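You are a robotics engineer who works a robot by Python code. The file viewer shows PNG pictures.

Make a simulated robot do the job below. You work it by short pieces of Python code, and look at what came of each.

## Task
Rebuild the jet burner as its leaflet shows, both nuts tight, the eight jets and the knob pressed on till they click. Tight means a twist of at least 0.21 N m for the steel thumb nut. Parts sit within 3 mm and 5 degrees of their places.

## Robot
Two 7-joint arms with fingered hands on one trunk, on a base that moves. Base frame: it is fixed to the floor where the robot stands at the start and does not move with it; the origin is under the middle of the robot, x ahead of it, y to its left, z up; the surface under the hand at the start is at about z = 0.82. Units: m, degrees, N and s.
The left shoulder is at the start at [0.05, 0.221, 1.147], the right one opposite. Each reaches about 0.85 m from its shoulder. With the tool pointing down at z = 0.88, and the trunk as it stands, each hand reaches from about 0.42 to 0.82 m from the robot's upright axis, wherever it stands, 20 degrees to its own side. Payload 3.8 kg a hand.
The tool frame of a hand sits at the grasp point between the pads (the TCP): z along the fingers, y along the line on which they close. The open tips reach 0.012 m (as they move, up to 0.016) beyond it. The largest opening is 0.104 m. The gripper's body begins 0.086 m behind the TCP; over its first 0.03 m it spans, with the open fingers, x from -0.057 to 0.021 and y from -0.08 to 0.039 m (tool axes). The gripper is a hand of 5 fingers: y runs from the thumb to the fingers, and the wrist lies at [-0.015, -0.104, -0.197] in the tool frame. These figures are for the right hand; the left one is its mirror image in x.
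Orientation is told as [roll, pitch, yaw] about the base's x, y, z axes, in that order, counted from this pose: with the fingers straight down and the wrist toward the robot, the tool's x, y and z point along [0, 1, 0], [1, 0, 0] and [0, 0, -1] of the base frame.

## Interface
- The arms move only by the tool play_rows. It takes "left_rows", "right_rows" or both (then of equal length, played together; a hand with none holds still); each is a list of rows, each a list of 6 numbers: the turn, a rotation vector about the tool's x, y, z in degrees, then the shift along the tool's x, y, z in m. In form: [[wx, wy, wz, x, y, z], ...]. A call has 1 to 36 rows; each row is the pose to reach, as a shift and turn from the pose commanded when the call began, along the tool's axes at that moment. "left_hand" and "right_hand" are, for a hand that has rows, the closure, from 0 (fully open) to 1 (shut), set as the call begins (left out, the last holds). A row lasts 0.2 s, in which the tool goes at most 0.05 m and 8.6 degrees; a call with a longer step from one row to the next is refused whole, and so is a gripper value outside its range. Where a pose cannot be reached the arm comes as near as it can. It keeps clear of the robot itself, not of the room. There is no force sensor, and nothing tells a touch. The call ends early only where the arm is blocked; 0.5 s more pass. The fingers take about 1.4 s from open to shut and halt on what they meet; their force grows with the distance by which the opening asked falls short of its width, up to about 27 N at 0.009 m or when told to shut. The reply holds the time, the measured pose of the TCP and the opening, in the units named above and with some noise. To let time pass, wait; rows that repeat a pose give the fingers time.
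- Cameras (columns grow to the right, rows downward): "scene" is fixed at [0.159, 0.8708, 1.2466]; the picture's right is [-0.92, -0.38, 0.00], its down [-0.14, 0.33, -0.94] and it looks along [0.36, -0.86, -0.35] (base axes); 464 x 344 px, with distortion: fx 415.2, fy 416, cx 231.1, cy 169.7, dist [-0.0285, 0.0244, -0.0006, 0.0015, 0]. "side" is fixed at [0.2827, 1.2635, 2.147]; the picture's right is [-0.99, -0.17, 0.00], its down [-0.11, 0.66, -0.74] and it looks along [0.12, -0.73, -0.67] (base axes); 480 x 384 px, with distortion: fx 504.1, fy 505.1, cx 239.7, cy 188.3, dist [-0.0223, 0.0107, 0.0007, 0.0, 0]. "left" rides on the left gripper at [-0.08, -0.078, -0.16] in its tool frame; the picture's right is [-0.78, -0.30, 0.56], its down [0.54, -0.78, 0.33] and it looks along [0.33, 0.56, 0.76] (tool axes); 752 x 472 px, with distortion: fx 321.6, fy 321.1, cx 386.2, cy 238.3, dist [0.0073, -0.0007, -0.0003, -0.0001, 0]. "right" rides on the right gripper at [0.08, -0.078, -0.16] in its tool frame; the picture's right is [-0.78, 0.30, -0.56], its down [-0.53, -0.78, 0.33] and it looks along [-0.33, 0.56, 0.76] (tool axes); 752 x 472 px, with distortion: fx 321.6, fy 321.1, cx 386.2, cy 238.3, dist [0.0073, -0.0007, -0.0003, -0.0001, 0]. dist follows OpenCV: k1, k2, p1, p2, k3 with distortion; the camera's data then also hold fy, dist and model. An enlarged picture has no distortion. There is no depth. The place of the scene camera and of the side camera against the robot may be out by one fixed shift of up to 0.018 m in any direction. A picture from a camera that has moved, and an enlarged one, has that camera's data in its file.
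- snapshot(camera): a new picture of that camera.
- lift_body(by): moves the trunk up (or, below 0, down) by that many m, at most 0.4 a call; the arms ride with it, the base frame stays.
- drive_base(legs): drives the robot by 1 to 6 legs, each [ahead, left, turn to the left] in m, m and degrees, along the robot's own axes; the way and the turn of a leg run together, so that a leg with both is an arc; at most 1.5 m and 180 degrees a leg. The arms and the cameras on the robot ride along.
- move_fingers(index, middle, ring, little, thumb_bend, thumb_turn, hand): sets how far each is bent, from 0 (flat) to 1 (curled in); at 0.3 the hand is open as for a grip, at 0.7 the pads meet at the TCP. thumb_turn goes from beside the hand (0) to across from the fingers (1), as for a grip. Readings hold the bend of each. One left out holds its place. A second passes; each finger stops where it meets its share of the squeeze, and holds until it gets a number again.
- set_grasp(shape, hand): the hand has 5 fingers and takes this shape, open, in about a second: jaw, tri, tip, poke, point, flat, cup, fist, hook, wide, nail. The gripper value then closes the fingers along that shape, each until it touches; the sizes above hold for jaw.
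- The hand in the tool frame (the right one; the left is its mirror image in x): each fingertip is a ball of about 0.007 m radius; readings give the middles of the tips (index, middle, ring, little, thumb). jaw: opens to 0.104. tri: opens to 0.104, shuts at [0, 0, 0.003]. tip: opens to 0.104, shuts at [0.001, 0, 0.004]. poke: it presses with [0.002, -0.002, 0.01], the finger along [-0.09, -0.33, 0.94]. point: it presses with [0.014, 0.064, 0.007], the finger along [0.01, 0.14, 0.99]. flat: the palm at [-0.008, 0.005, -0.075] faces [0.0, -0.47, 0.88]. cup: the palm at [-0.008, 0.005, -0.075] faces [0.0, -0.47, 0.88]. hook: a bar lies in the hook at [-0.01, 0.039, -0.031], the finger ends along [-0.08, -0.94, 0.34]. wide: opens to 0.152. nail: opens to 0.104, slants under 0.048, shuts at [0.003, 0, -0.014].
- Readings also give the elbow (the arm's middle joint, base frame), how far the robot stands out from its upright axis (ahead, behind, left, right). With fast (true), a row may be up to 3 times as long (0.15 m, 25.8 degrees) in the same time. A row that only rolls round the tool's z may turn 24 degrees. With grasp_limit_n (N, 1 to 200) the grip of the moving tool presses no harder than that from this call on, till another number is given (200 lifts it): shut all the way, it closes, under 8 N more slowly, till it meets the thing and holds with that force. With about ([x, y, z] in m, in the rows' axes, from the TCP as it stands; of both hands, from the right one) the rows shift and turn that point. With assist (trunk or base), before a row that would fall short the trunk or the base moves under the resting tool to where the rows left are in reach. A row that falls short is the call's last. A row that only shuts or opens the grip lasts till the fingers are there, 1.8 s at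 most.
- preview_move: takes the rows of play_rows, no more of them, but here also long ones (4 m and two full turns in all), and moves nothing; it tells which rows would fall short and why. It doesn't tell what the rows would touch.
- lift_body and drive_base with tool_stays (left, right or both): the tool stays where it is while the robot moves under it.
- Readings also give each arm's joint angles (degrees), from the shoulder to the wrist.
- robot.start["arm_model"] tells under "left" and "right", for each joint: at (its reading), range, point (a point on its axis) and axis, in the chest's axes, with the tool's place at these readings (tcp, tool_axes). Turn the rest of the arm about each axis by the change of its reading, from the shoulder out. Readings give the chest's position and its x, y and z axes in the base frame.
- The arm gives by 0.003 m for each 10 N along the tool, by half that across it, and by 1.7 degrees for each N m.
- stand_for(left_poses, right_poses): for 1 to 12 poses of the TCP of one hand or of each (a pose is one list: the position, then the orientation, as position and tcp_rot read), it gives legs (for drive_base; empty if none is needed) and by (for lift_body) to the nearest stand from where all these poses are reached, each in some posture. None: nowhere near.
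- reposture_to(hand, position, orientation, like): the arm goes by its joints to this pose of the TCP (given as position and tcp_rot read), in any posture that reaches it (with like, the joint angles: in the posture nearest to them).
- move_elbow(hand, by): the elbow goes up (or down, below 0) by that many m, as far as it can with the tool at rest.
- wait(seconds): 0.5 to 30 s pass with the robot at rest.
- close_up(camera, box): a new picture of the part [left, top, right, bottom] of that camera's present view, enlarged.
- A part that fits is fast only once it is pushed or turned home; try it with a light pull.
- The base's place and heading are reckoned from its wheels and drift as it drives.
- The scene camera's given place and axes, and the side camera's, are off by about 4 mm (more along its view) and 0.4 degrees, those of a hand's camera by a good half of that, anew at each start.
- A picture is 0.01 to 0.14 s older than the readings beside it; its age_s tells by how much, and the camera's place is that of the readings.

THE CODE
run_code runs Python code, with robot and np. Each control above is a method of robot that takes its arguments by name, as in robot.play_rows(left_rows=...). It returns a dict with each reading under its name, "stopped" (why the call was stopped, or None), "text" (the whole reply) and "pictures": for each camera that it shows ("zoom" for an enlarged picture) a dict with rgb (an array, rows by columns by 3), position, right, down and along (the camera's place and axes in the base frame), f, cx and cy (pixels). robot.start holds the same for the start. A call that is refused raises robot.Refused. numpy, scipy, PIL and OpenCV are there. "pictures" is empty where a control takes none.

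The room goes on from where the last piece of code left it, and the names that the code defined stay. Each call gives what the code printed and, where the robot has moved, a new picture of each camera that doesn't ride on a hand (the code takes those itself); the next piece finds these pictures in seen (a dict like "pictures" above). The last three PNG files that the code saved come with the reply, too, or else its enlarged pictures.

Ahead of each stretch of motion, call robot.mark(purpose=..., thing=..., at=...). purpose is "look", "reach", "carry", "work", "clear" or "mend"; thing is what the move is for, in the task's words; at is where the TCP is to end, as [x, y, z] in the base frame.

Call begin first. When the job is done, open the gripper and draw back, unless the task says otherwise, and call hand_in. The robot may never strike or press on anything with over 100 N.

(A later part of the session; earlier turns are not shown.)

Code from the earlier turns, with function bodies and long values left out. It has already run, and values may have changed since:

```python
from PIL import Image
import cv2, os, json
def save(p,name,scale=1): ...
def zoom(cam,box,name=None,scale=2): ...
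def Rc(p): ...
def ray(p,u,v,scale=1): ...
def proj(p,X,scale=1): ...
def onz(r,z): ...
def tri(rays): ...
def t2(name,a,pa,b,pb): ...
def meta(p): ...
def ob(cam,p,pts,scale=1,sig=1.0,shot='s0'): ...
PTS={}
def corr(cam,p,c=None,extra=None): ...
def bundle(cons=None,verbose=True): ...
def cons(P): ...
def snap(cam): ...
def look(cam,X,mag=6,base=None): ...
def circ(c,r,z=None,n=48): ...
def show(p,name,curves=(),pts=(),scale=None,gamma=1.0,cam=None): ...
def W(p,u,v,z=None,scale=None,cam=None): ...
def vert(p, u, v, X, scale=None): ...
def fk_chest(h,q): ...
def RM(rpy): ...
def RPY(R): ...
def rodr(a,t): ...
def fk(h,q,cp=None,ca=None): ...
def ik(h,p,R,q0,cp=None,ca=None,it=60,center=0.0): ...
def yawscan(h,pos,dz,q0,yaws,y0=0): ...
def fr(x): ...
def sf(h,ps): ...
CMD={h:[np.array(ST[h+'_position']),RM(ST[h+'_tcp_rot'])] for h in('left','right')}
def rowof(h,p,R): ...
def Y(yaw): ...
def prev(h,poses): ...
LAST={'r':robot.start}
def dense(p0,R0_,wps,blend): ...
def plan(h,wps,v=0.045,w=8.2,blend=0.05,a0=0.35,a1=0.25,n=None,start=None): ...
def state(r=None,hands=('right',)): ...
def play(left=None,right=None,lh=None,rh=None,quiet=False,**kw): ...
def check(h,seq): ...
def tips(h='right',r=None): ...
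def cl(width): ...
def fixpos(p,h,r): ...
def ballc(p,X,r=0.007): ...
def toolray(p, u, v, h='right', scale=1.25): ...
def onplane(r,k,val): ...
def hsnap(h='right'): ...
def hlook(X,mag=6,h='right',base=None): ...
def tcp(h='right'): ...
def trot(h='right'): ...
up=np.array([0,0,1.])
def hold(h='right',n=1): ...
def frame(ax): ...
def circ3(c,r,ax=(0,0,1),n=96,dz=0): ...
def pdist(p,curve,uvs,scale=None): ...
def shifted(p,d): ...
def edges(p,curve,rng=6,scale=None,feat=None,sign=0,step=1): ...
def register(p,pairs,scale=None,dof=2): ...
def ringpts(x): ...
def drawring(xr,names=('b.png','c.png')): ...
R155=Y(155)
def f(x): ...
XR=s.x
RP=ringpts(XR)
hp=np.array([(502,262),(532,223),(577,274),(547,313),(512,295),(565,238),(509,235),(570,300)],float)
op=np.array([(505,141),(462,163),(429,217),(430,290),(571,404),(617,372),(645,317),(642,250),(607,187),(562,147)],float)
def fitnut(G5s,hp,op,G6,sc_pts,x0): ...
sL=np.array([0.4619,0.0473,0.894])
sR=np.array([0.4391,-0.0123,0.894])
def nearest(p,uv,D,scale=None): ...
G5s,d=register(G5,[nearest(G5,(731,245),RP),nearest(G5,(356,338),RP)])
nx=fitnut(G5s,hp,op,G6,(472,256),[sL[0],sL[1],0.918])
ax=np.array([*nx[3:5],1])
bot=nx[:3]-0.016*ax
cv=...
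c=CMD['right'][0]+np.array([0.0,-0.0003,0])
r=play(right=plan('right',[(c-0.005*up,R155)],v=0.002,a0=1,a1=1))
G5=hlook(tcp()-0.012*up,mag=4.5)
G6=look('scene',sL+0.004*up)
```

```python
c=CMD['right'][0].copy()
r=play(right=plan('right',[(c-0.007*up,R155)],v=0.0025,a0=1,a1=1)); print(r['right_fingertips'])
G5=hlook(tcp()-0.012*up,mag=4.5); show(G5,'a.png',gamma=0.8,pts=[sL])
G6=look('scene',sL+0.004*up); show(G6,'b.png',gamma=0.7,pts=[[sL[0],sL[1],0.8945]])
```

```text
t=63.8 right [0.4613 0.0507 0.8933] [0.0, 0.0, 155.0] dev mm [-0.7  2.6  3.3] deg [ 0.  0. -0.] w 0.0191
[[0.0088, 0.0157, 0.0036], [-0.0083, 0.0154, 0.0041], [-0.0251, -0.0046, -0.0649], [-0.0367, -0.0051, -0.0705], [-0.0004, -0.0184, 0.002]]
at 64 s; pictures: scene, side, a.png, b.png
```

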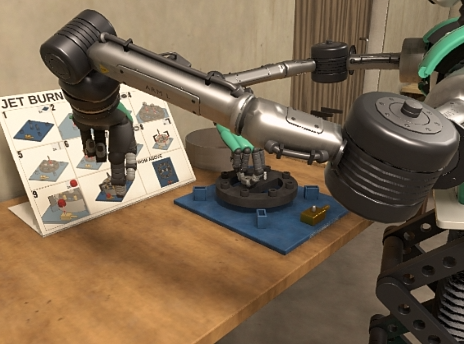

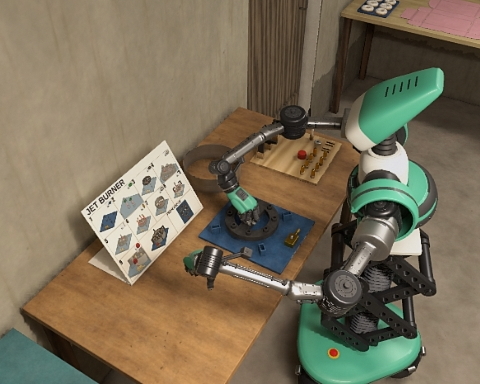

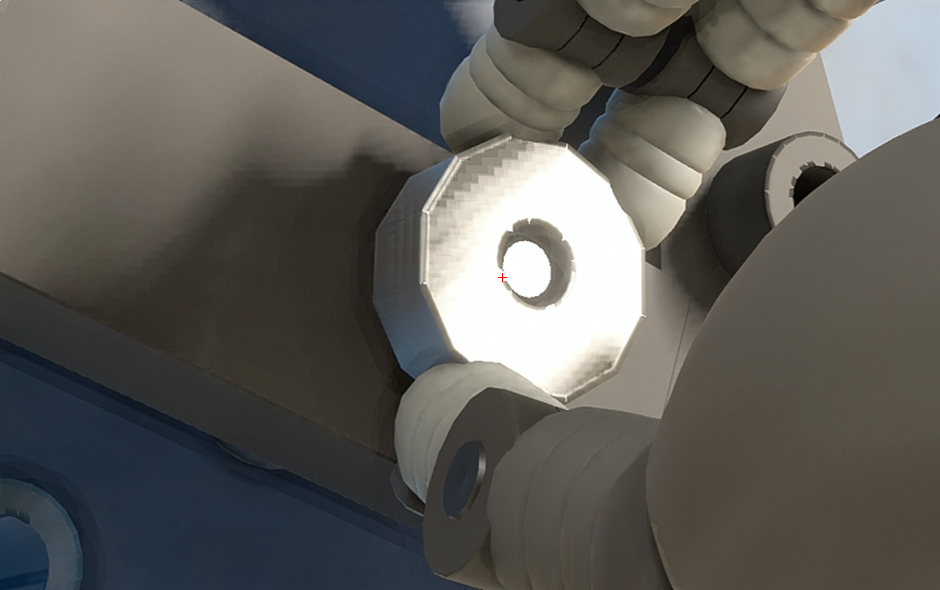

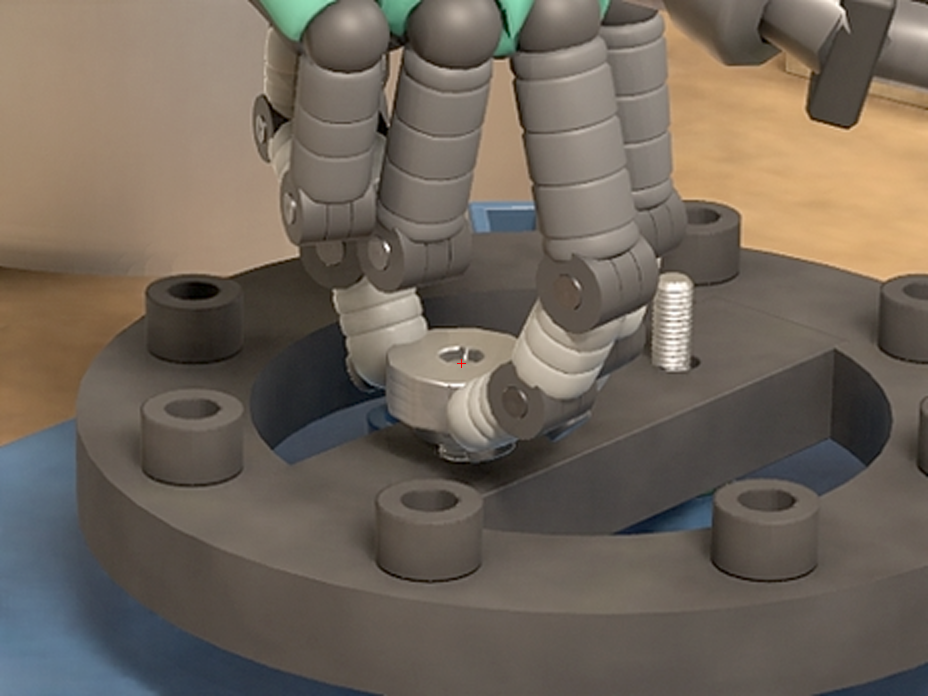

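```python
def roll(p,y0,y1,step=16):
    T=abs(y1-y0)/step; N=1
    prof=lambda N:np.array([min(1,0.5*(k+1),0.5*(N-k)) for k in range(N)])
    while prof(N).sum()<T: N+=1
    s=np.cumsum(prof(N)); s/=s[-1]
    return [(np.array(p,float),Y(y0+(y1-y0)*t)) for t in s]
c=CMD['right'][0].copy()
for y1 in(-15,-35,-55):
    print(y1,check('right',roll(c,155,y1)))
print(LAST['r']['text'].split('right_elbow')[1][:200])
robot.mark(purpose='work',thing='first thumb nut',at=list(map(float,c)))
seq=roll(c,155,-15,step=14)
if check('right',seq):
    r=play(right=seq); print(r['right_fingertips'],r['right_joint angles'],r['right_elbow'])
    G5=hlook(tcp()-0.005*up,mag=4.5); show(G5,'a.png',gamma=0.8,pts=[sL])
    G6=look('scene',sL+0.004*up); show(G6,'b.png',gamma=0.7,pts=[[sL[0],sL[1],0.8945]])
```

```text
-15 True
right hand would fall short: row 12, 13 (row 12: joint 6, 7 at its end (1 is at the shoulder); short by 0.002 m and 98.0 degrees; another posture of the arm reaches the last pose; with assist the robot looks for a place from which the rows are in reach)
right fingertips at the last pose, as now bent (base frame): [[0.48, 0.047, 0.887], [0.469, 0.033, 0.887], [0.444, 0.03, 0.956], [0.436, 0.021, 0.961], [0.446, 0.059, 0.889]]
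-35 False
right hand would fall short: row 13, 14, 15 (row 13: joint 6, 7 at its end (1 is at the shoulder); short by 0.002 m and 93.0 degrees; another posture of the arm reaches the last pose; with assist the robot looks for a place from which the rows are in reach)
right fingertips at the last pose, as now bent (base frame): [[0.478, 0.041, 0.887], [0.464, 0.032, 0.887], [0.439, 0.037, 0.956], [0.428, 0.031, 0.961], [0.451, 0.064, 0.889]]
-55 False
: [0.3431, -0.2248, 1.1317]
right joints allow a turn about the tool's z of: [80.0, -70.0]
trunk travel left (down, up): [-0.225, 0.231]
robot x, y, heading: [0.0, -0.0013, -0.0]
stands out: [0.626, 0
t=67.1 right [0.4622 0.0479 0.8916] [0.4, 0.2, -15.0] dev mm [ 0.2 -0.2  1.6] deg [ 0.44  0.09 -0.  ] w 0.0199
[[0.007, 0.0161, 0.004], [-0.0073, 0.0141, 0.0041], [-0.0251, -0.0046, -0.0649], [-0.0367, -0.0051, -0.0705], [-0.0004, -0.0184, 0.002]] [114.8, 9.7, -113.7, 106.5, 64.9, -79.7, 117.3] [0.3373, -0.2425, 1.2184]
at 67 s; pictures: scene, side, a.png, b.png
```

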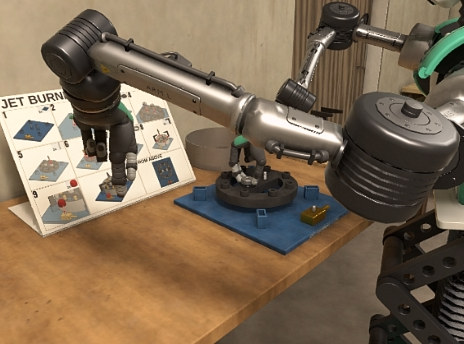

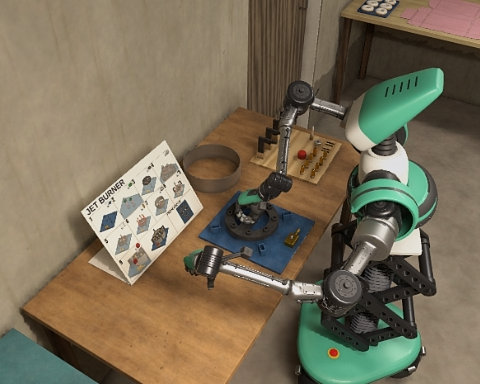

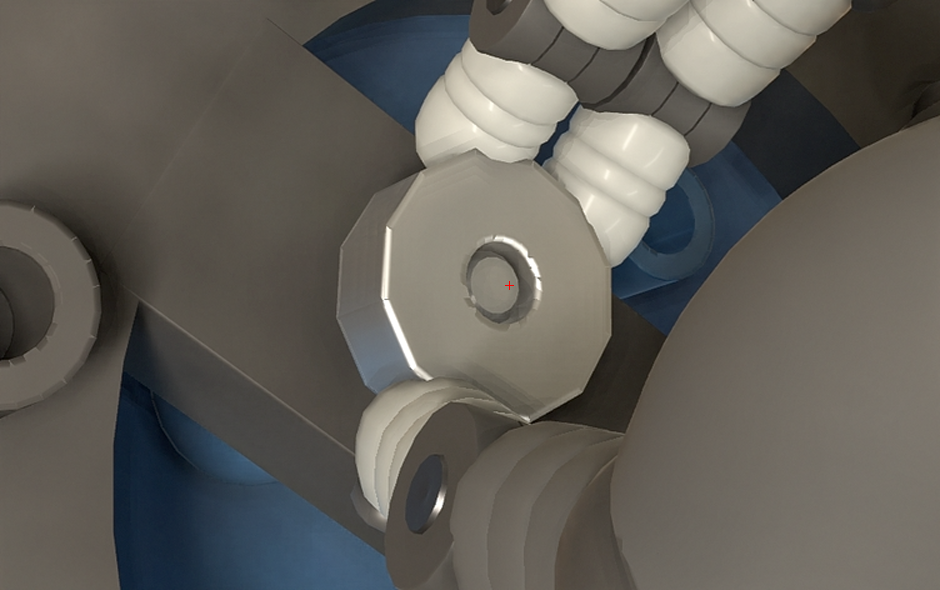

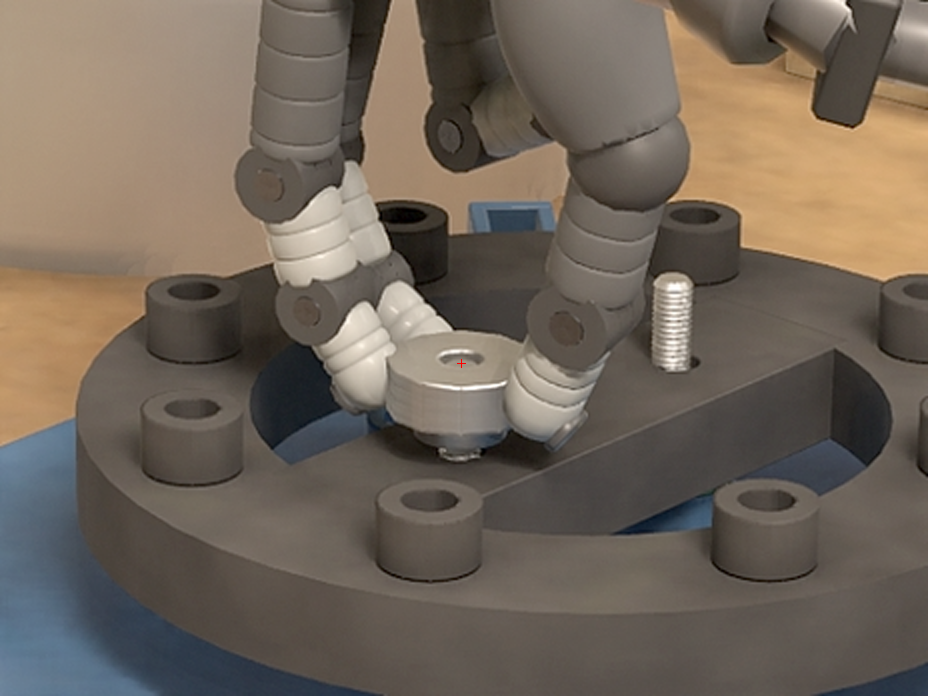

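```python
def stroke(c,y0=155,y1=-15,lim=14,yfrom=None,step=16):
    ycur=RPY(CMD['right'][1])[2] if yfrom is None else yfrom
    p=CMD['right'][0].copy()
    back=roll(p,ycur,y0,step=22)
    if np.linalg.norm(c-p)>1e-5: back=back+[(np.array(c),Y(y0))]
    if not check('right',back): raise RuntimeError('reach')
    play(right=hold(n=1)+back,rh=cl(0.035),quiet=True)
    seq=hold(n=1)+roll(c,y0,y1,step=step)
    if not check('right',seq): raise RuntimeError('reach')
    r=play(right=seq,rh=1.0,grasp_limit_n=lim); print('   tips',[r['right_fingertips'][i] for i in(0,1,4)],r['right_joint angles'])
    return r
def nutpics(S):
    a=look('scene',S+0.004*up); b=hlook(tcp()+0.002*up,mag=5); return a,b
def strip(pics,name,S):
    rows=[]
    A=[show(a,'tmp.png',gamma=0.7,pts=[[S[0],S[1],0.8912]])[270:500,340:600] for a,b in pics]
    B=[cv2.resize(show(b,'tmp.png',gamma=0.9)[95:495,245:697],(260,230),interpolation=cv2.INTER_AREA) for a,b in pics]
    Image.fromarray(np.vstack([np.hstack(A),np.hstack(B)])).save(name); os.remove('tmp.png')
NP=[nutpics(sL)]
for z in(0.8915,0.8905,0.8905):
    stroke(np.array([0.462,0.0477,z])); NP.append(nutpics(sL))
strip(NP,'a.png',sL)
```

```text
t=74.8 right [0.4628 0.0487 0.8918] [0.1, -0.2, -15.1] dev mm [0.8 1.  0.3] deg [ 0.04 -0.22 -0.1 ] w 0.0217
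   tips [[0.0089, 0.0147, 0.0024], [-0.0086, 0.0157, 0.0035], [-0.0001, -0.02, 0.0024]] [103.5, 12.9, -103.8, 106.3, 56.2, -89.5, 112.2]
t=82.2 right [0.4612 0.0484 0.8914] [0.1, 0.2, -15.2] dev mm [-0.8  0.7  0.9] deg [ 0.15  0.17 -0.2 ] w 0.0211
   tips [[0.0092, 0.0156, 0.0046], [-0.0093, 0.017, 0.0037], [-0.0003, -0.0193, 0.0026]] [101.7, 13.4, -102.3, 106.2, 55.3, -90.6, 111.2]
t=89.8 right [0.4618 0.0491 0.8904] [0.0, 0.1, -14.9] dev mm [-0.2  1.4 -0.1] deg [0.03 0.1  0.1 ] w 0.0194
   tips [[0.0091, 0.0174, 0.0036], [-0.008, 0.0152, 0.0038], [-0.0003, -0.0192, 0.0026]] [99.7, 13.9, -101.1, 106.4, 53.5, -91.7, 110.3]
at 90 s; pictures: scene, side, a.png
```

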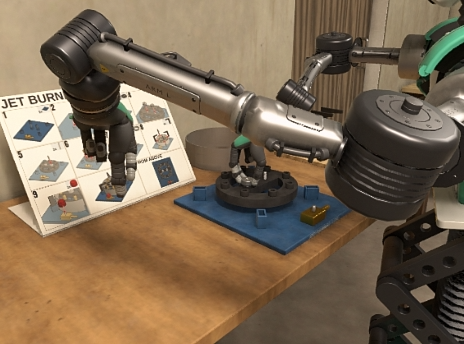

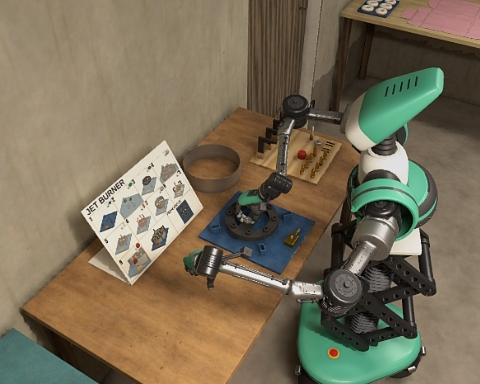

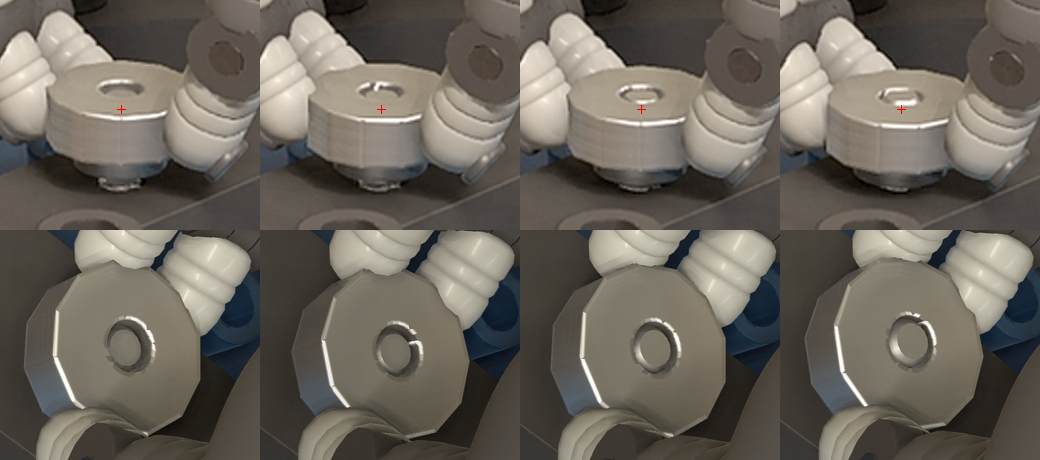

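```python
NP=NP[-1:]
for z in(0.8895,0.8895,0.889):
    stroke(np.array([0.462,0.0473,z])); NP.append(nutpics(sL))
strip(NP,'a.png',sL)
```

```text
t=97.8 right [0.4609 0.0503 0.8894] [0.4, 0.1, -15.1] dev mm [-1.1  3.  -0.1] deg [ 0.41 -0.01 -0.1 ] w 0.0199
   tips [[0.0086, 0.0143, 0.0038], [-0.0077, 0.0161, 0.0036], [0.0014, -0.0182, 0.0036]] [101.7, 13.2, -103.0, 106.2, 54.9, -89.9, 112.0]
t=105.2 right [0.462  0.05   0.8903] [0.1, -0.2, -14.9] dev mm [0.  2.7 0.8] deg [ 0.05 -0.22  0.1 ] w 0.0195
   tips [[0.0081, 0.0145, 0.0045], [-0.0088, 0.0173, 0.0031], [0.0012, -0.0182, 0.0022]] [101.4, 13.5, -102.1, 106.6, 54.4, -90.8, 111.2]
t=112.2 right [0.4603 0.0497 0.8885] [0.3, -0.1, -14.9] dev mm [-1.7  2.4 -0.5] deg [ 0.26 -0.17  0.1 ] w 0.0203
   tips [[0.0106, 0.0166, 0.0036], [-0.0091, 0.0174, 0.0035], [0.0012, -0.0173, 0.0032]] [99.3, 14.0, -100.8, 106.6, 52.9, -91.9, 110.4]
at 112 s; pictures: scene, side, a.png
```

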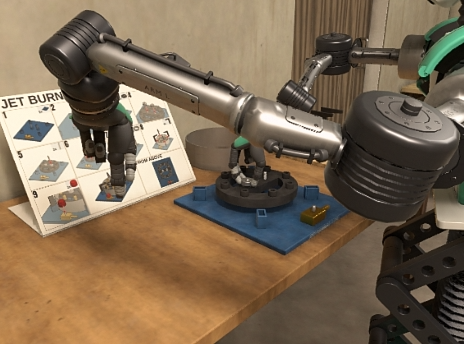

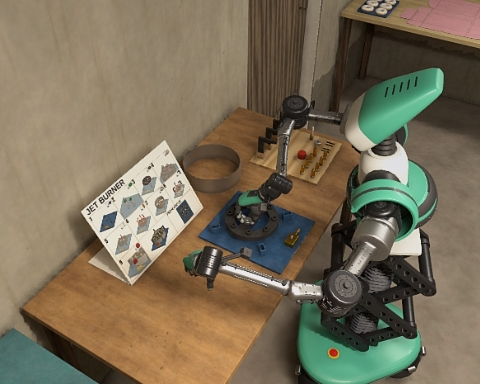

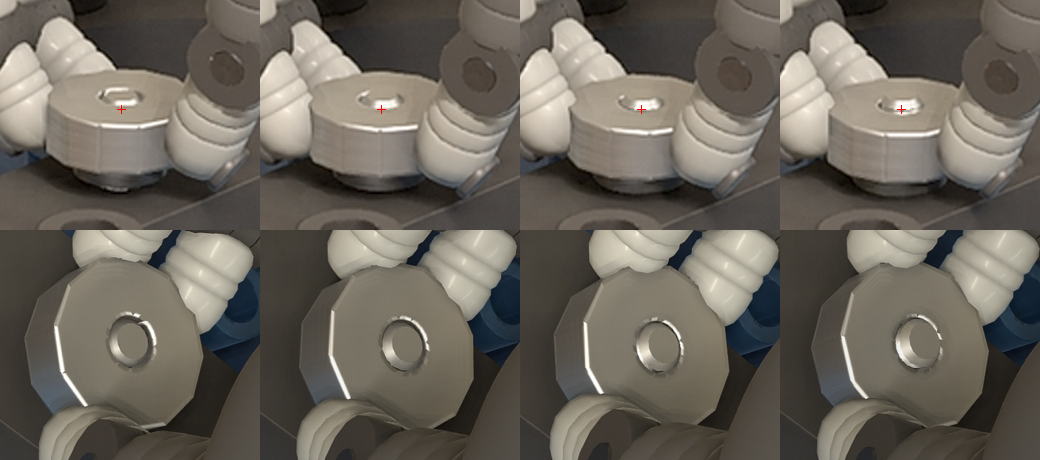

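```python
a=look('scene',sL-0.008*up)
im=show(a,'b.png',gamma=0.6,scale=5,curves=[circ3([sL[0],sL[1],0.8764],0.009),circ3([sL[0],sL[1],0.892],0.0139)])
u,v=proj(corr('scene',a),sL-0.008*up,5)[0].astype(int)
Image.fromarray(im[v-250:v+250,u-330:u+330]).save('b.png')
im=show(a,'c.png',gamma=0.6,scale=5); Image.fromarray(im[v-250:v+250,u-330:u+330]).save('c.png')
L2=hsnap('left'); show(L2,'a.png',scale=1,pts=[sL,sR])
```

```text
at 112 s; pictures: b.png, c.png, a.png
```

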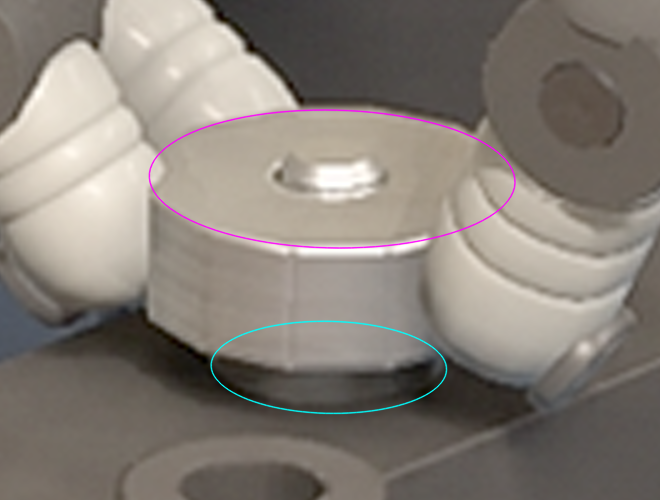

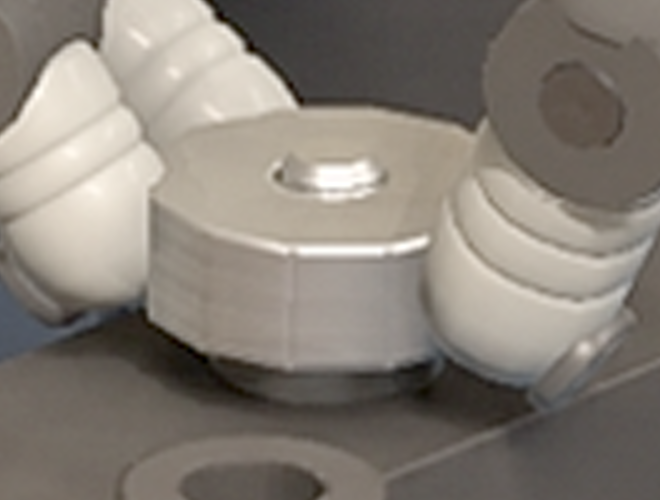

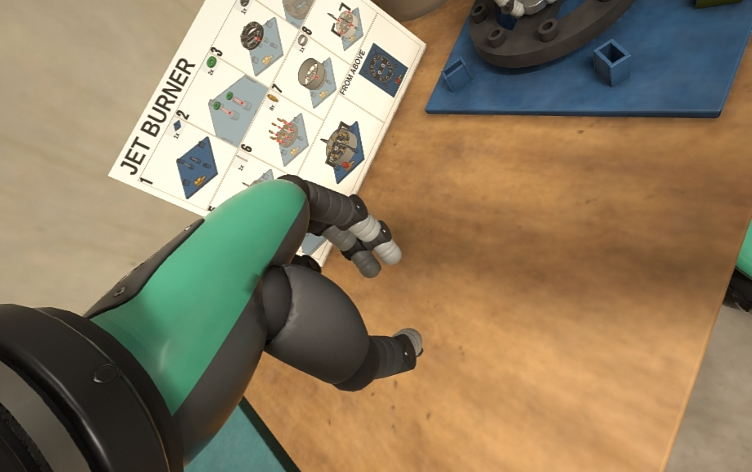

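```python
def gon(c,rr,ph,n=12,m=10):
    a=np.radians(ph)+np.arange(n+1)*2*np.pi/n; V=np.stack([c[0]+rr*np.cos(a),c[1]+rr*np.sin(a),np.full(n+1,c[2])],1)
    return np.concatenate([V[i]+(V[i+1]-V[i])*np.linspace(0,1,m,endpoint=False)[:,None] for i in range(n)]+[V[:1]])
from scipy.optimize import minimize
from scipy.ndimage import map_coordinates
def phase(S,ztop,name=None):
    p=hlook(np.array([S[0],S[1],ztop]),mag=5); q=corr('right',p)
    g=np.sqrt(p['rgb'].astype(np.float32).mean(2)/255)
    def grad(s):
        b=cv2.GaussianBlur(g,(0,0),s); return cv2.Sobel(b,cv2.CV_32F,1,0),cv2.Sobel(b,cv2.CV_32F,0,1)
    def score(x,G):
        tot=0
        for dz,rr,wt in((0,0.0140,1),(-0.0098,0.0140,0.6)):
            uv=proj(q,gon([S[0]+x[0]*1e-3,S[1]+x[1]*1e-3,ztop+dz],rr,x[2])); T=np.diff(uv,axis=0); m=(uv[1:]+uv[:-1])/2; T/=np.linalg.norm(T,axis=1)[:,None]
            gx=map_coordinates(G[0],m[:,::-1].T,order=1); gy=map_coordinates(G[1],m[:,::-1].T,order=1)
            tot+=wt*np.sqrt(np.abs(gx*T[:,1]-gy*T[:,0])+1e-3).mean()
        return -tot
    G=grad(2.5); best=sorted([(score((a,b,c),G),a,b,c) for a in np.arange(-4,4.1,0.5) for b in np.arange(-4,4.1,0.5) for c in range(0,30,6)])[:4]
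    G=grad(1.0); res=min([minimize(score,b[1:],args=(G,),method='Nelder-Mead',options=dict(initial_simplex=np.array(b[1:])+np.array([[0,0,0],[.3,0,0],[0,.3,0],[0,0,4]]),xatol=0.02)) for b in best],key=lambda r:r.fun)
    x=res.x; c=[S[0]+x[0]*1e-3,S[1]+x[1]*1e-3,ztop]
    im=show(p,'tmp.png',gamma=0.8,curves=[gon(c,0.0146,x[2])]); os.remove('tmp.png')
    yaw=LAST['r']['right_tcp_rot'][2]
    print('   nut phase %.1f  in hand %.1f  shift'%(x[2]%30,(x[2]-yaw)%30),np.round(x[:2],1))
    return im[95:495,245:697]
c=np.array([0.462,0.048,0.889])
back=roll(CMD['right'][0],-15,155,step=22)+[(c,Y(155))]
play(right=hold(n=1)+back,rh=cl(0.035),quiet=True)
r=play(right=hold(n=3),rh=1.0,grasp_limit_n=200); print([r['right_fingertips'][i] for i in(0,1,4)])
ims=[phase(sL,0.892)]
r=play(right=roll(c,155,-15,step=14)); print([r['right_fingertips'][i] for i in(0,1,4)])
ims.append(phase(sL,0.8915)); Image.fromarray(np.hstack(ims)).save('a.png')
```

```text
t=117.6 right [0.4624 0.0484 0.889 ] [0.0, 0.0, 154.9] dev mm [0.4 0.4 0. ] deg [ 0.   0.  -0.1] w 0.0181
[[0.0104, 0.0163, 0.0037], [-0.0103, 0.0172, 0.0027], [-0.0005, -0.017, 0.0026]]
   nut phase 6.2  in hand 1.3  shift [-0.3  2.5]
t=120.8 right [0.4612 0.0488 0.8891] [0.3, 0.0, -15.4] dev mm [-0.8  0.8  0.1] deg [ 0.29 -0.08 -0.4 ] w 0.0169
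[[0.0092, 0.0167, 0.0041], [-0.0076, 0.0164, 0.0032], [-0.0005, -0.017, 0.0026]]
   nut phase 19.3  in hand 4.7  shift [-0.4  1.4]
at 121 s; pictures: scene, side, a.png
```

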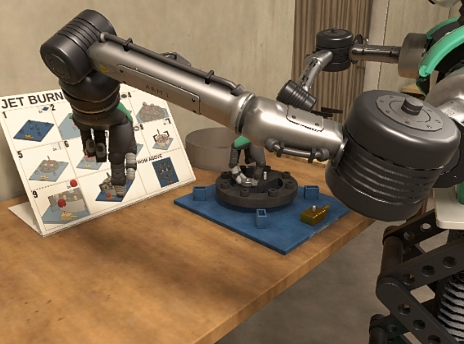

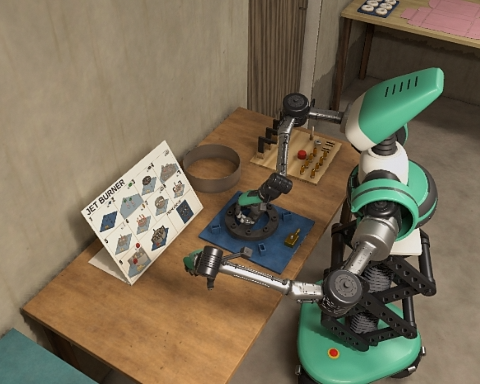

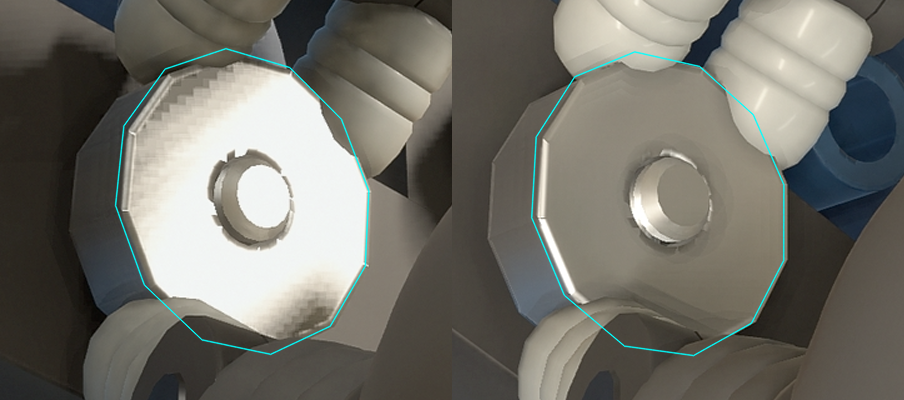

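```python
back=roll(CMD['right'][0],-15,125,step=22)
play(right=hold(n=1)+back,rh=cl(0.035),quiet=True)
r=play(right=hold(n=3),rh=1.0,grasp_limit_n=200); print([r['right_fingertips'][i] for i in(0,1,4)])
ims=[phase(sL,0.8915)]
r=play(right=roll(c,125,80,step=10)); print([r['right_fingertips'][i] for i in(0,1,4)])
ims.append(phase(sL,0.8915)); Image.fromarray(np.hstack(ims)).save('a.png')
```

```text
t=126.0 right [0.4622 0.0479 0.8895] [0.1, -0.1, 124.8] dev mm [ 0.2 -0.1  0.5] deg [ 0.02  0.14 -0.2 ] w 0.0164
[[0.011, 0.0149, 0.0038], [-0.0102, 0.0174, 0.0036], [-0.0003, -0.0172, 0.0024]]
   nut phase 13.3  in hand 8.5  shift [0.2 1.9]
t=127.6 right [0.4592 0.0481 0.8889] [0.2, -0.3, 80.2] dev mm [-2.8  0.1 -0.1] deg [0.33 0.15 0.2 ] w 0.0159
[[0.0118, 0.014, 0.004], [-0.0102, 0.0174, 0.0036], [-0.0012, -0.0169, 0.0032]]
   nut phase 0.9  in hand 10.7  shift [-2.1  1.2]
at 128 s; pictures: scene, side, a.png
```

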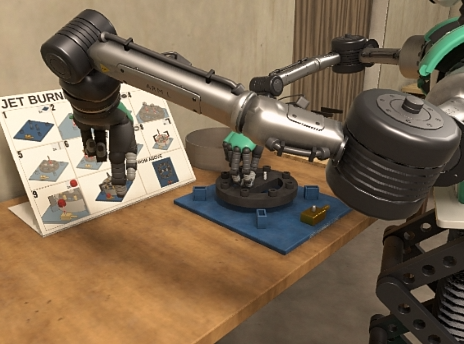

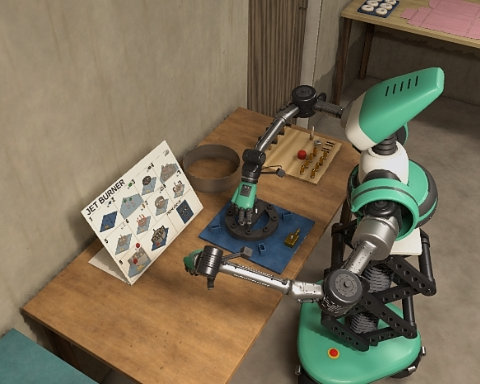

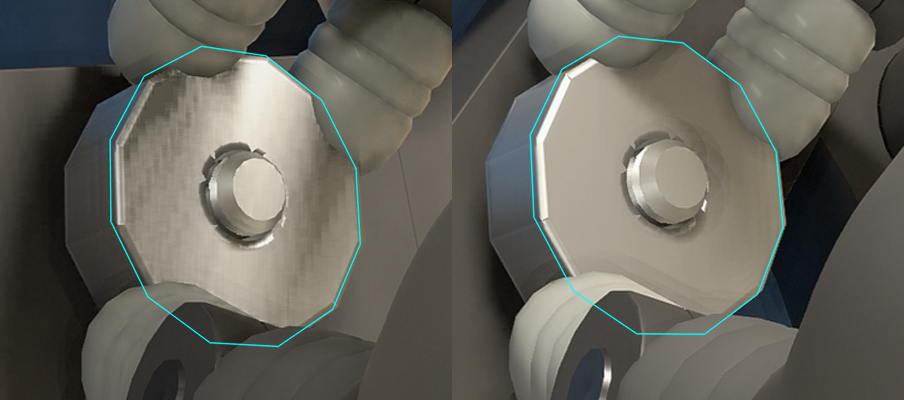

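```python
r=play(right=roll(c,80,35,step=10)); print([r['right_fingertips'][i] for i in(0,1,4)])
ims=ims[-1:]+[phase(sL,0.8915)]; Image.fromarray(np.hstack(ims)).save('a.png')
```

```text
t=129.3 right [0.4611 0.0491 0.89  ] [-0.2, -0.4, 34.9] dev mm [-0.9  1.1  1. ] deg [ 0.07 -0.44 -0.1 ] w 0.016
[[0.0084, 0.0167, 0.0035], [-0.0108, 0.0148, 0.002], [0.0017, -0.0169, 0.0032]]
   nut phase 6.9  in hand 2.0  shift [-0.4  1.7]
at 129 s; pictures: scene, side, a.png
```

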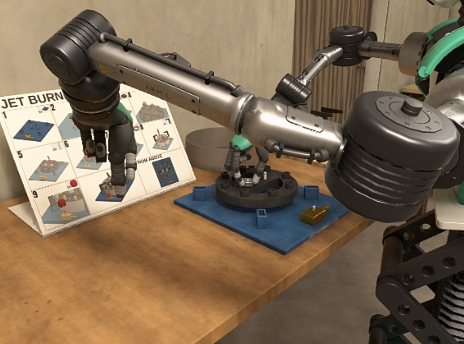

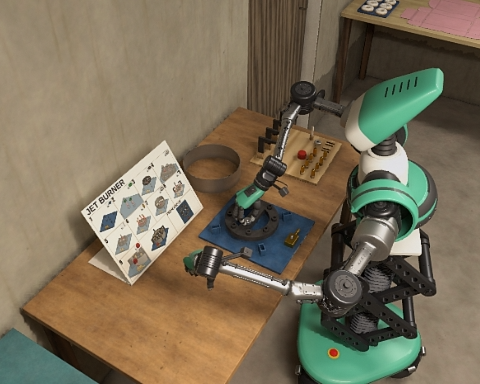

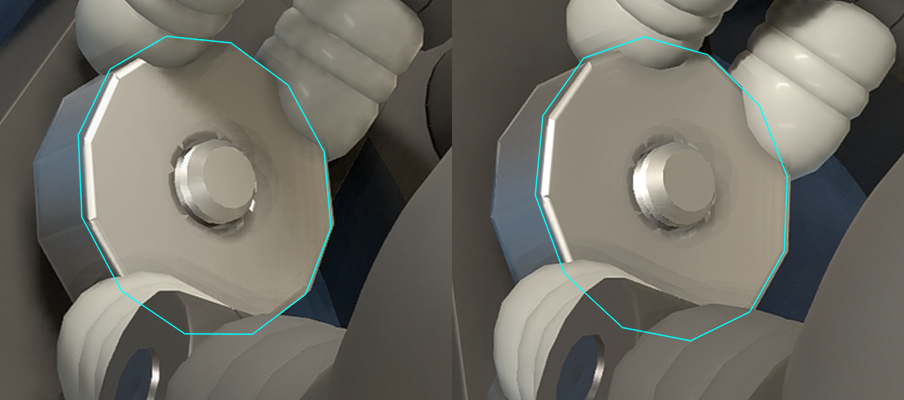

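```python
r=play(right=roll(c,35,15,step=10)); print([r['right_fingertips'][i] for i in(0,1,4)])
ims=ims[-1:]+[phase(sL,0.8915)]; Image.fromarray(np.hstack(ims)).save('a.png')
a=look('scene',sL-0.008*up)
im=show(a,'b.png',gamma=0.6,scale=5,curves=[circ3([sL[0],sL[1],0.8764],0.009)])
u,v=proj(corr('scene',a),sL-0.008*up,5)[0].astype(int)
Image.fromarray(im[v-250:v+250,u-330:u+330]).save('b.png')
```

```text
t=130.2 right [0.4613 0.0497 0.8894] [0.3, -0.2, 14.9] dev mm [-0.7  1.7  0.4] deg [ 0.34 -0.12 -0.1 ] w 0.0152
[[0.008, 0.0148, 0.0045], [-0.0094, 0.0152, 0.004], [0.0011, -0.0179, 0.0031]]
   nut phase 20.6  in hand 5.7  shift [-0.8  2.2]
at 130 s; pictures: scene, side, a.png, b.png
```

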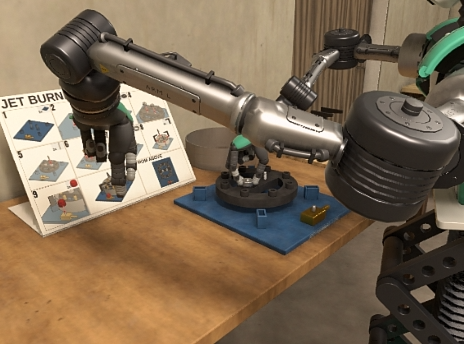

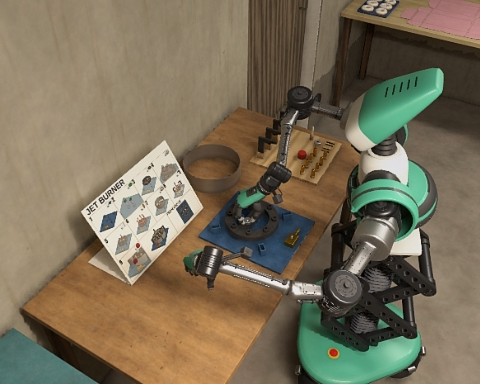

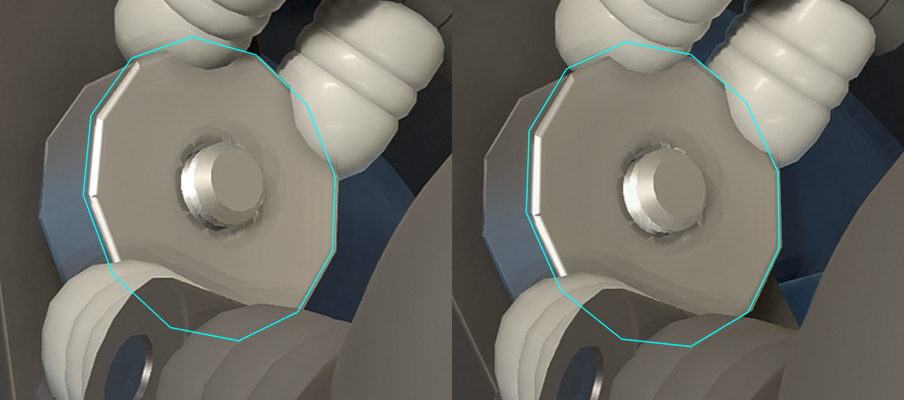

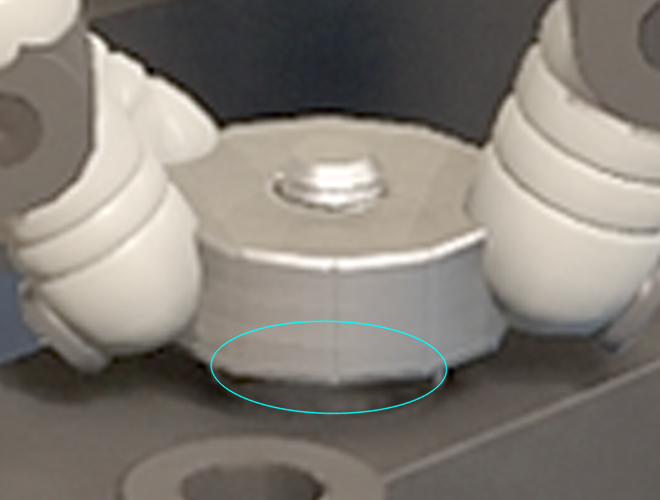

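```python
r=play(right=roll(c,15,-10,step=10)); print([r['right_fingertips'][i] for i in(0,1,4)])
ims=ims[-1:]+[phase(sL,0.8911)]; Image.fromarray(np.hstack(ims)).save('a.png')
```

```text
t=131.5 right [0.4609 0.0528 0.8891] [0.3, -0.1, -10.0] dev mm [-1.1  4.8  0.1] deg [ 0.28 -0.15  0.  ] w 0.0147
[[0.0085, 0.0143, 0.0034], [-0.0086, 0.0174, 0.0041], [-0.0038, -0.0179, 0.0025]]
   nut phase 8.0  in hand 18.0  shift [-1.6  2.7]
at 131 s; pictures: scene, side, a.png
```

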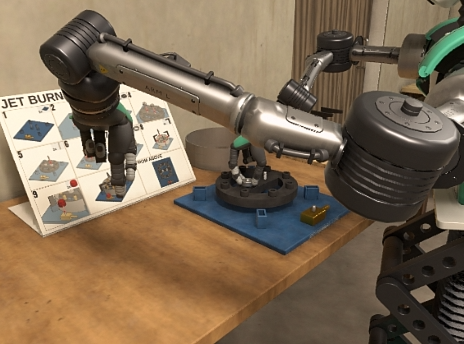

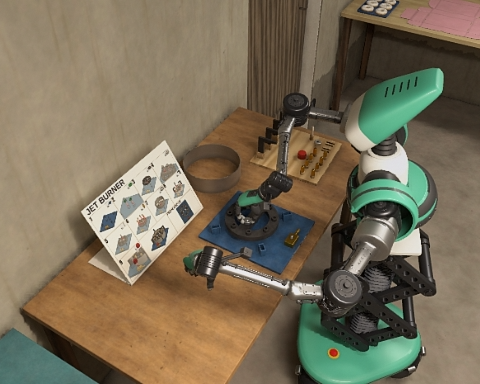

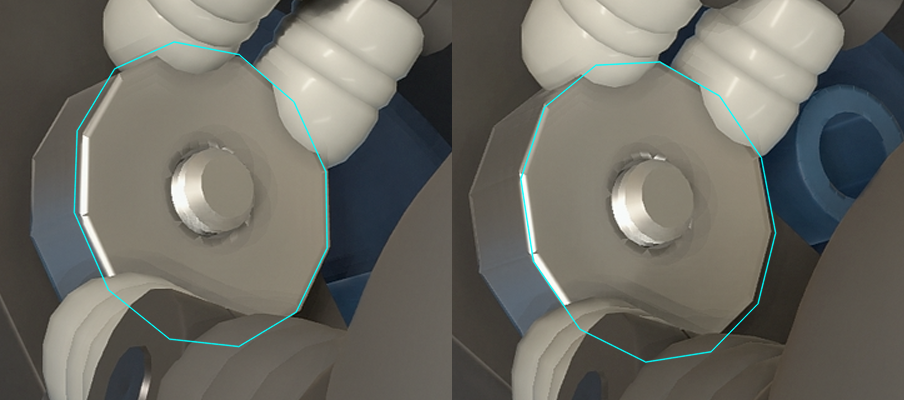

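```python
back=roll(CMD['right'][0],-10,110,step=22)
play(right=hold(n=2)+back,rh=cl(0.035),quiet=True)
phase(sL,0.8911)
r=play(right=hold(n=3),rh=1.0,grasp_limit_n=200); print([r['right_fingertips'][i] for i in(0,1,4)])
ims=[phase(sL,0.8911)]
r=play(right=roll(c,110,85,step=8)); print([r['right_fingertips'][i] for i in(0,1,4)])
ims.append(phase(sL,0.8911)); Image.fromarray(np.hstack(ims)).save('a.png')
```

```text
nut phase 6.9  in hand 16.8  shift [-0.2  2.2]
t=136.5 right [0.4615 0.0491 0.8884] [0.0, -0.2, 110.0] dev mm [-0.5  1.1 -0.6] deg [0.19 0.07 0.  ] w 0.0204
[[0.0095, 0.0162, 0.0035], [-0.0102, 0.0168, 0.0029], [0.0017, -0.0175, 0.0036]]
   nut phase 7.6  in hand 17.6  shift [-0.3  2.2]
t=137.9 right [0.4583 0.0476 0.8908] [0.4, -0.2, 85.2] dev mm [-3.7 -0.4  1.8] deg [0.23 0.38 0.2 ] w 0.0186
[[0.0075, 0.0154, 0.0029], [-0.0085, 0.018, 0.0046], [-0.0029, -0.018, 0.0023]]
   nut phase 25.5  in hand 0.3  shift [-0.5  1.6]
at 138 s; pictures: scene, side, a.png
```

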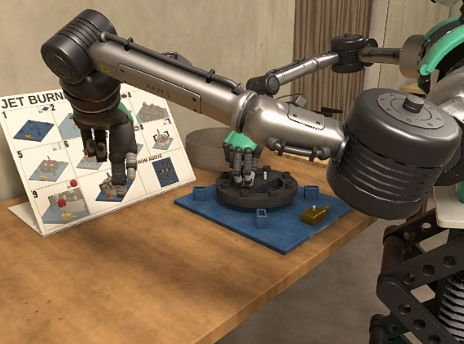

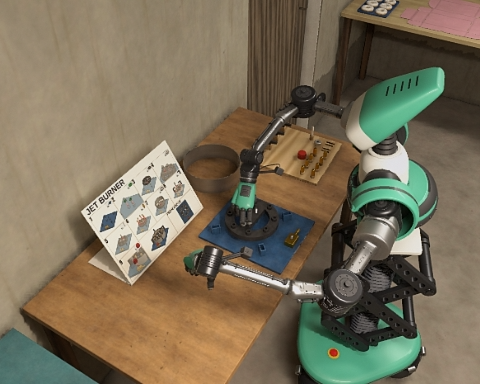

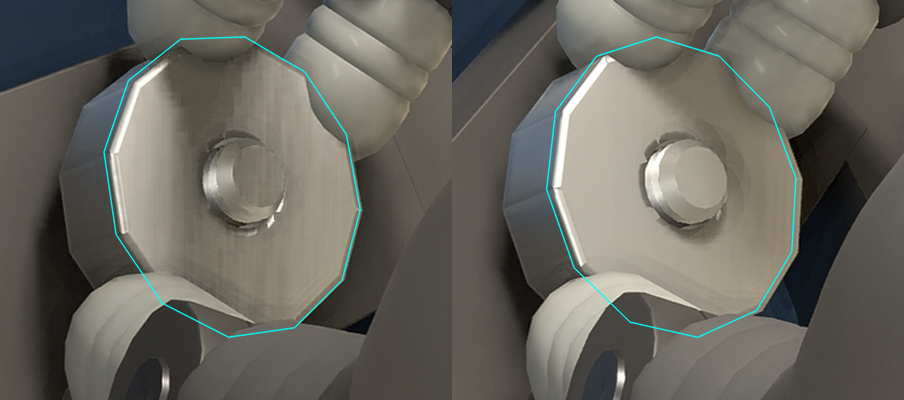

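```python
r=play(right=roll(c,85,65,step=8)); print([r['right_fingertips'][i] for i in(0,1,4)])
ims=ims[-1:]+[phase(sL,0.8911)]; Image.fromarray(np.hstack(ims)).save('a.png')
```

```text
t=139.1 right [0.4583 0.0506 0.8895] [0.5, -0.3, 65.8] dev mm [-3.7  2.6  0.5] deg [0.48 0.33 0.8 ] w 0.0186
[[0.0082, 0.0137, 0.0035], [-0.0085, 0.018, 0.0046], [-0.0029, -0.018, 0.0023]]
   nut phase 11.1  in hand 5.3  shift [-0.6  2.8]
at 139 s; pictures: scene, side, a.png
```

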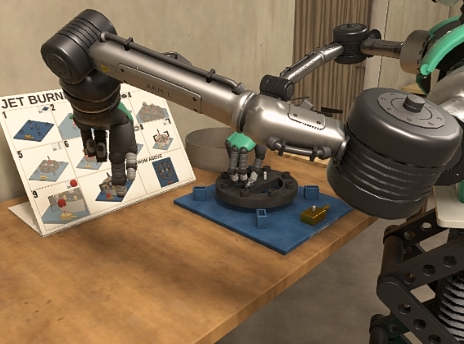

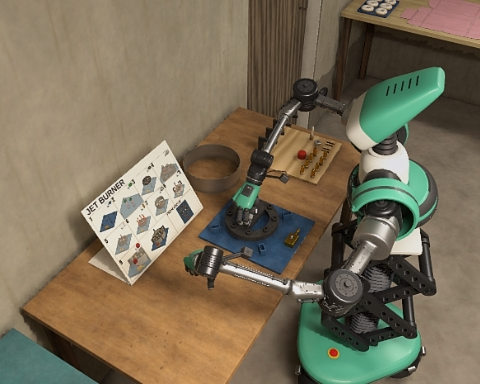

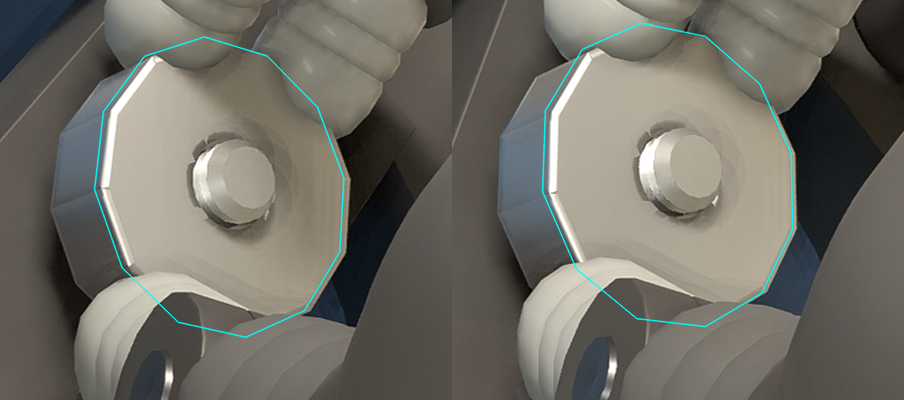

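```python
r=play(right=roll(c,65,53,step=6)); print([r['right_fingertips'][i] for i in(0,1,4)])
ims=ims[-1:]+[phase(sL,0.8911)]; Image.fromarray(np.hstack(ims)).save('a.png')
```

```text
t=140.1 right [0.4584 0.0505 0.8886] [0.1, -0.4, 53.6] dev mm [-3.6  2.5 -0.4] deg [ 0.38 -0.16  0.6 ] w 0.0187
[[0.0082, 0.0137, 0.0035], [-0.0097, 0.0183, 0.0045], [0.0005, -0.0176, 0.0026]]
   nut phase 1.4  in hand 7.8  shift [-0.   1.1]
at 140 s; pictures: scene, side, a.png
```

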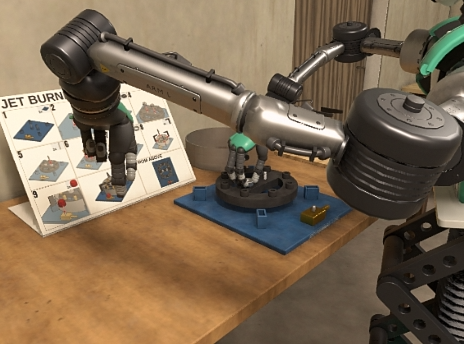

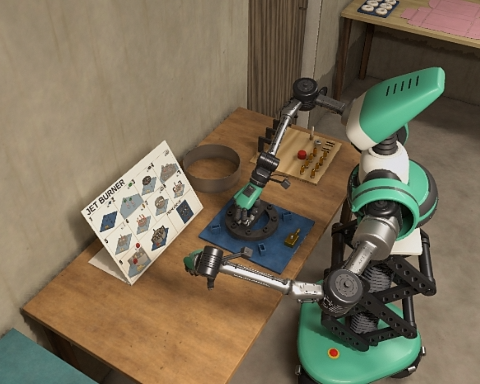

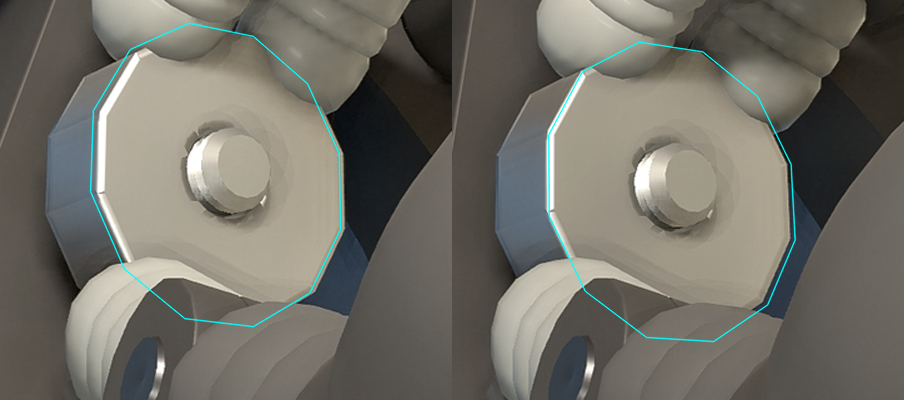

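```python
r=play(right=roll(c,53,28,step=7)); print([r['right_fingertips'][i] for i in(0,1,4)])
ims=ims[-1:]+[phase(sL,0.8908)]; Image.fromarray(np.hstack(ims)).save('a.png')
a=look('scene',sL-0.008*up)
im=show(a,'b.png',gamma=0.6,scale=5,curves=[circ3([sL[0],sL[1],0.8764],0.009)])
u,v=proj(corr('scene',a),sL-0.008*up,5)[0].astype(int)
Image.fromarray(im[v-250:v+250,u-330:u+330]).save('b.png')
K3=look('side',XR[:3]); show(K3,'c.png',gamma=0.6,pts=list(RP.values())+[PTS[k] for k in('kFL','kFR','kNL','kNR','spin')])
```

```text
t=141.6 right [0.4578 0.0501 0.8898] [0.4, -0.2, 29.1] dev mm [-4.2  2.1  0.8] deg [0.45 0.02 1.1 ] w 0.0178
[[0.0104, 0.0142, 0.0032], [-0.0082, 0.0187, 0.0037], [-0.0038, -0.0173, 0.0023]]
   nut phase 24.9  in hand 25.8  shift [-0.5 -0.1]
at 142 s; pictures: scene, side, a.png, b.png, c.png
```

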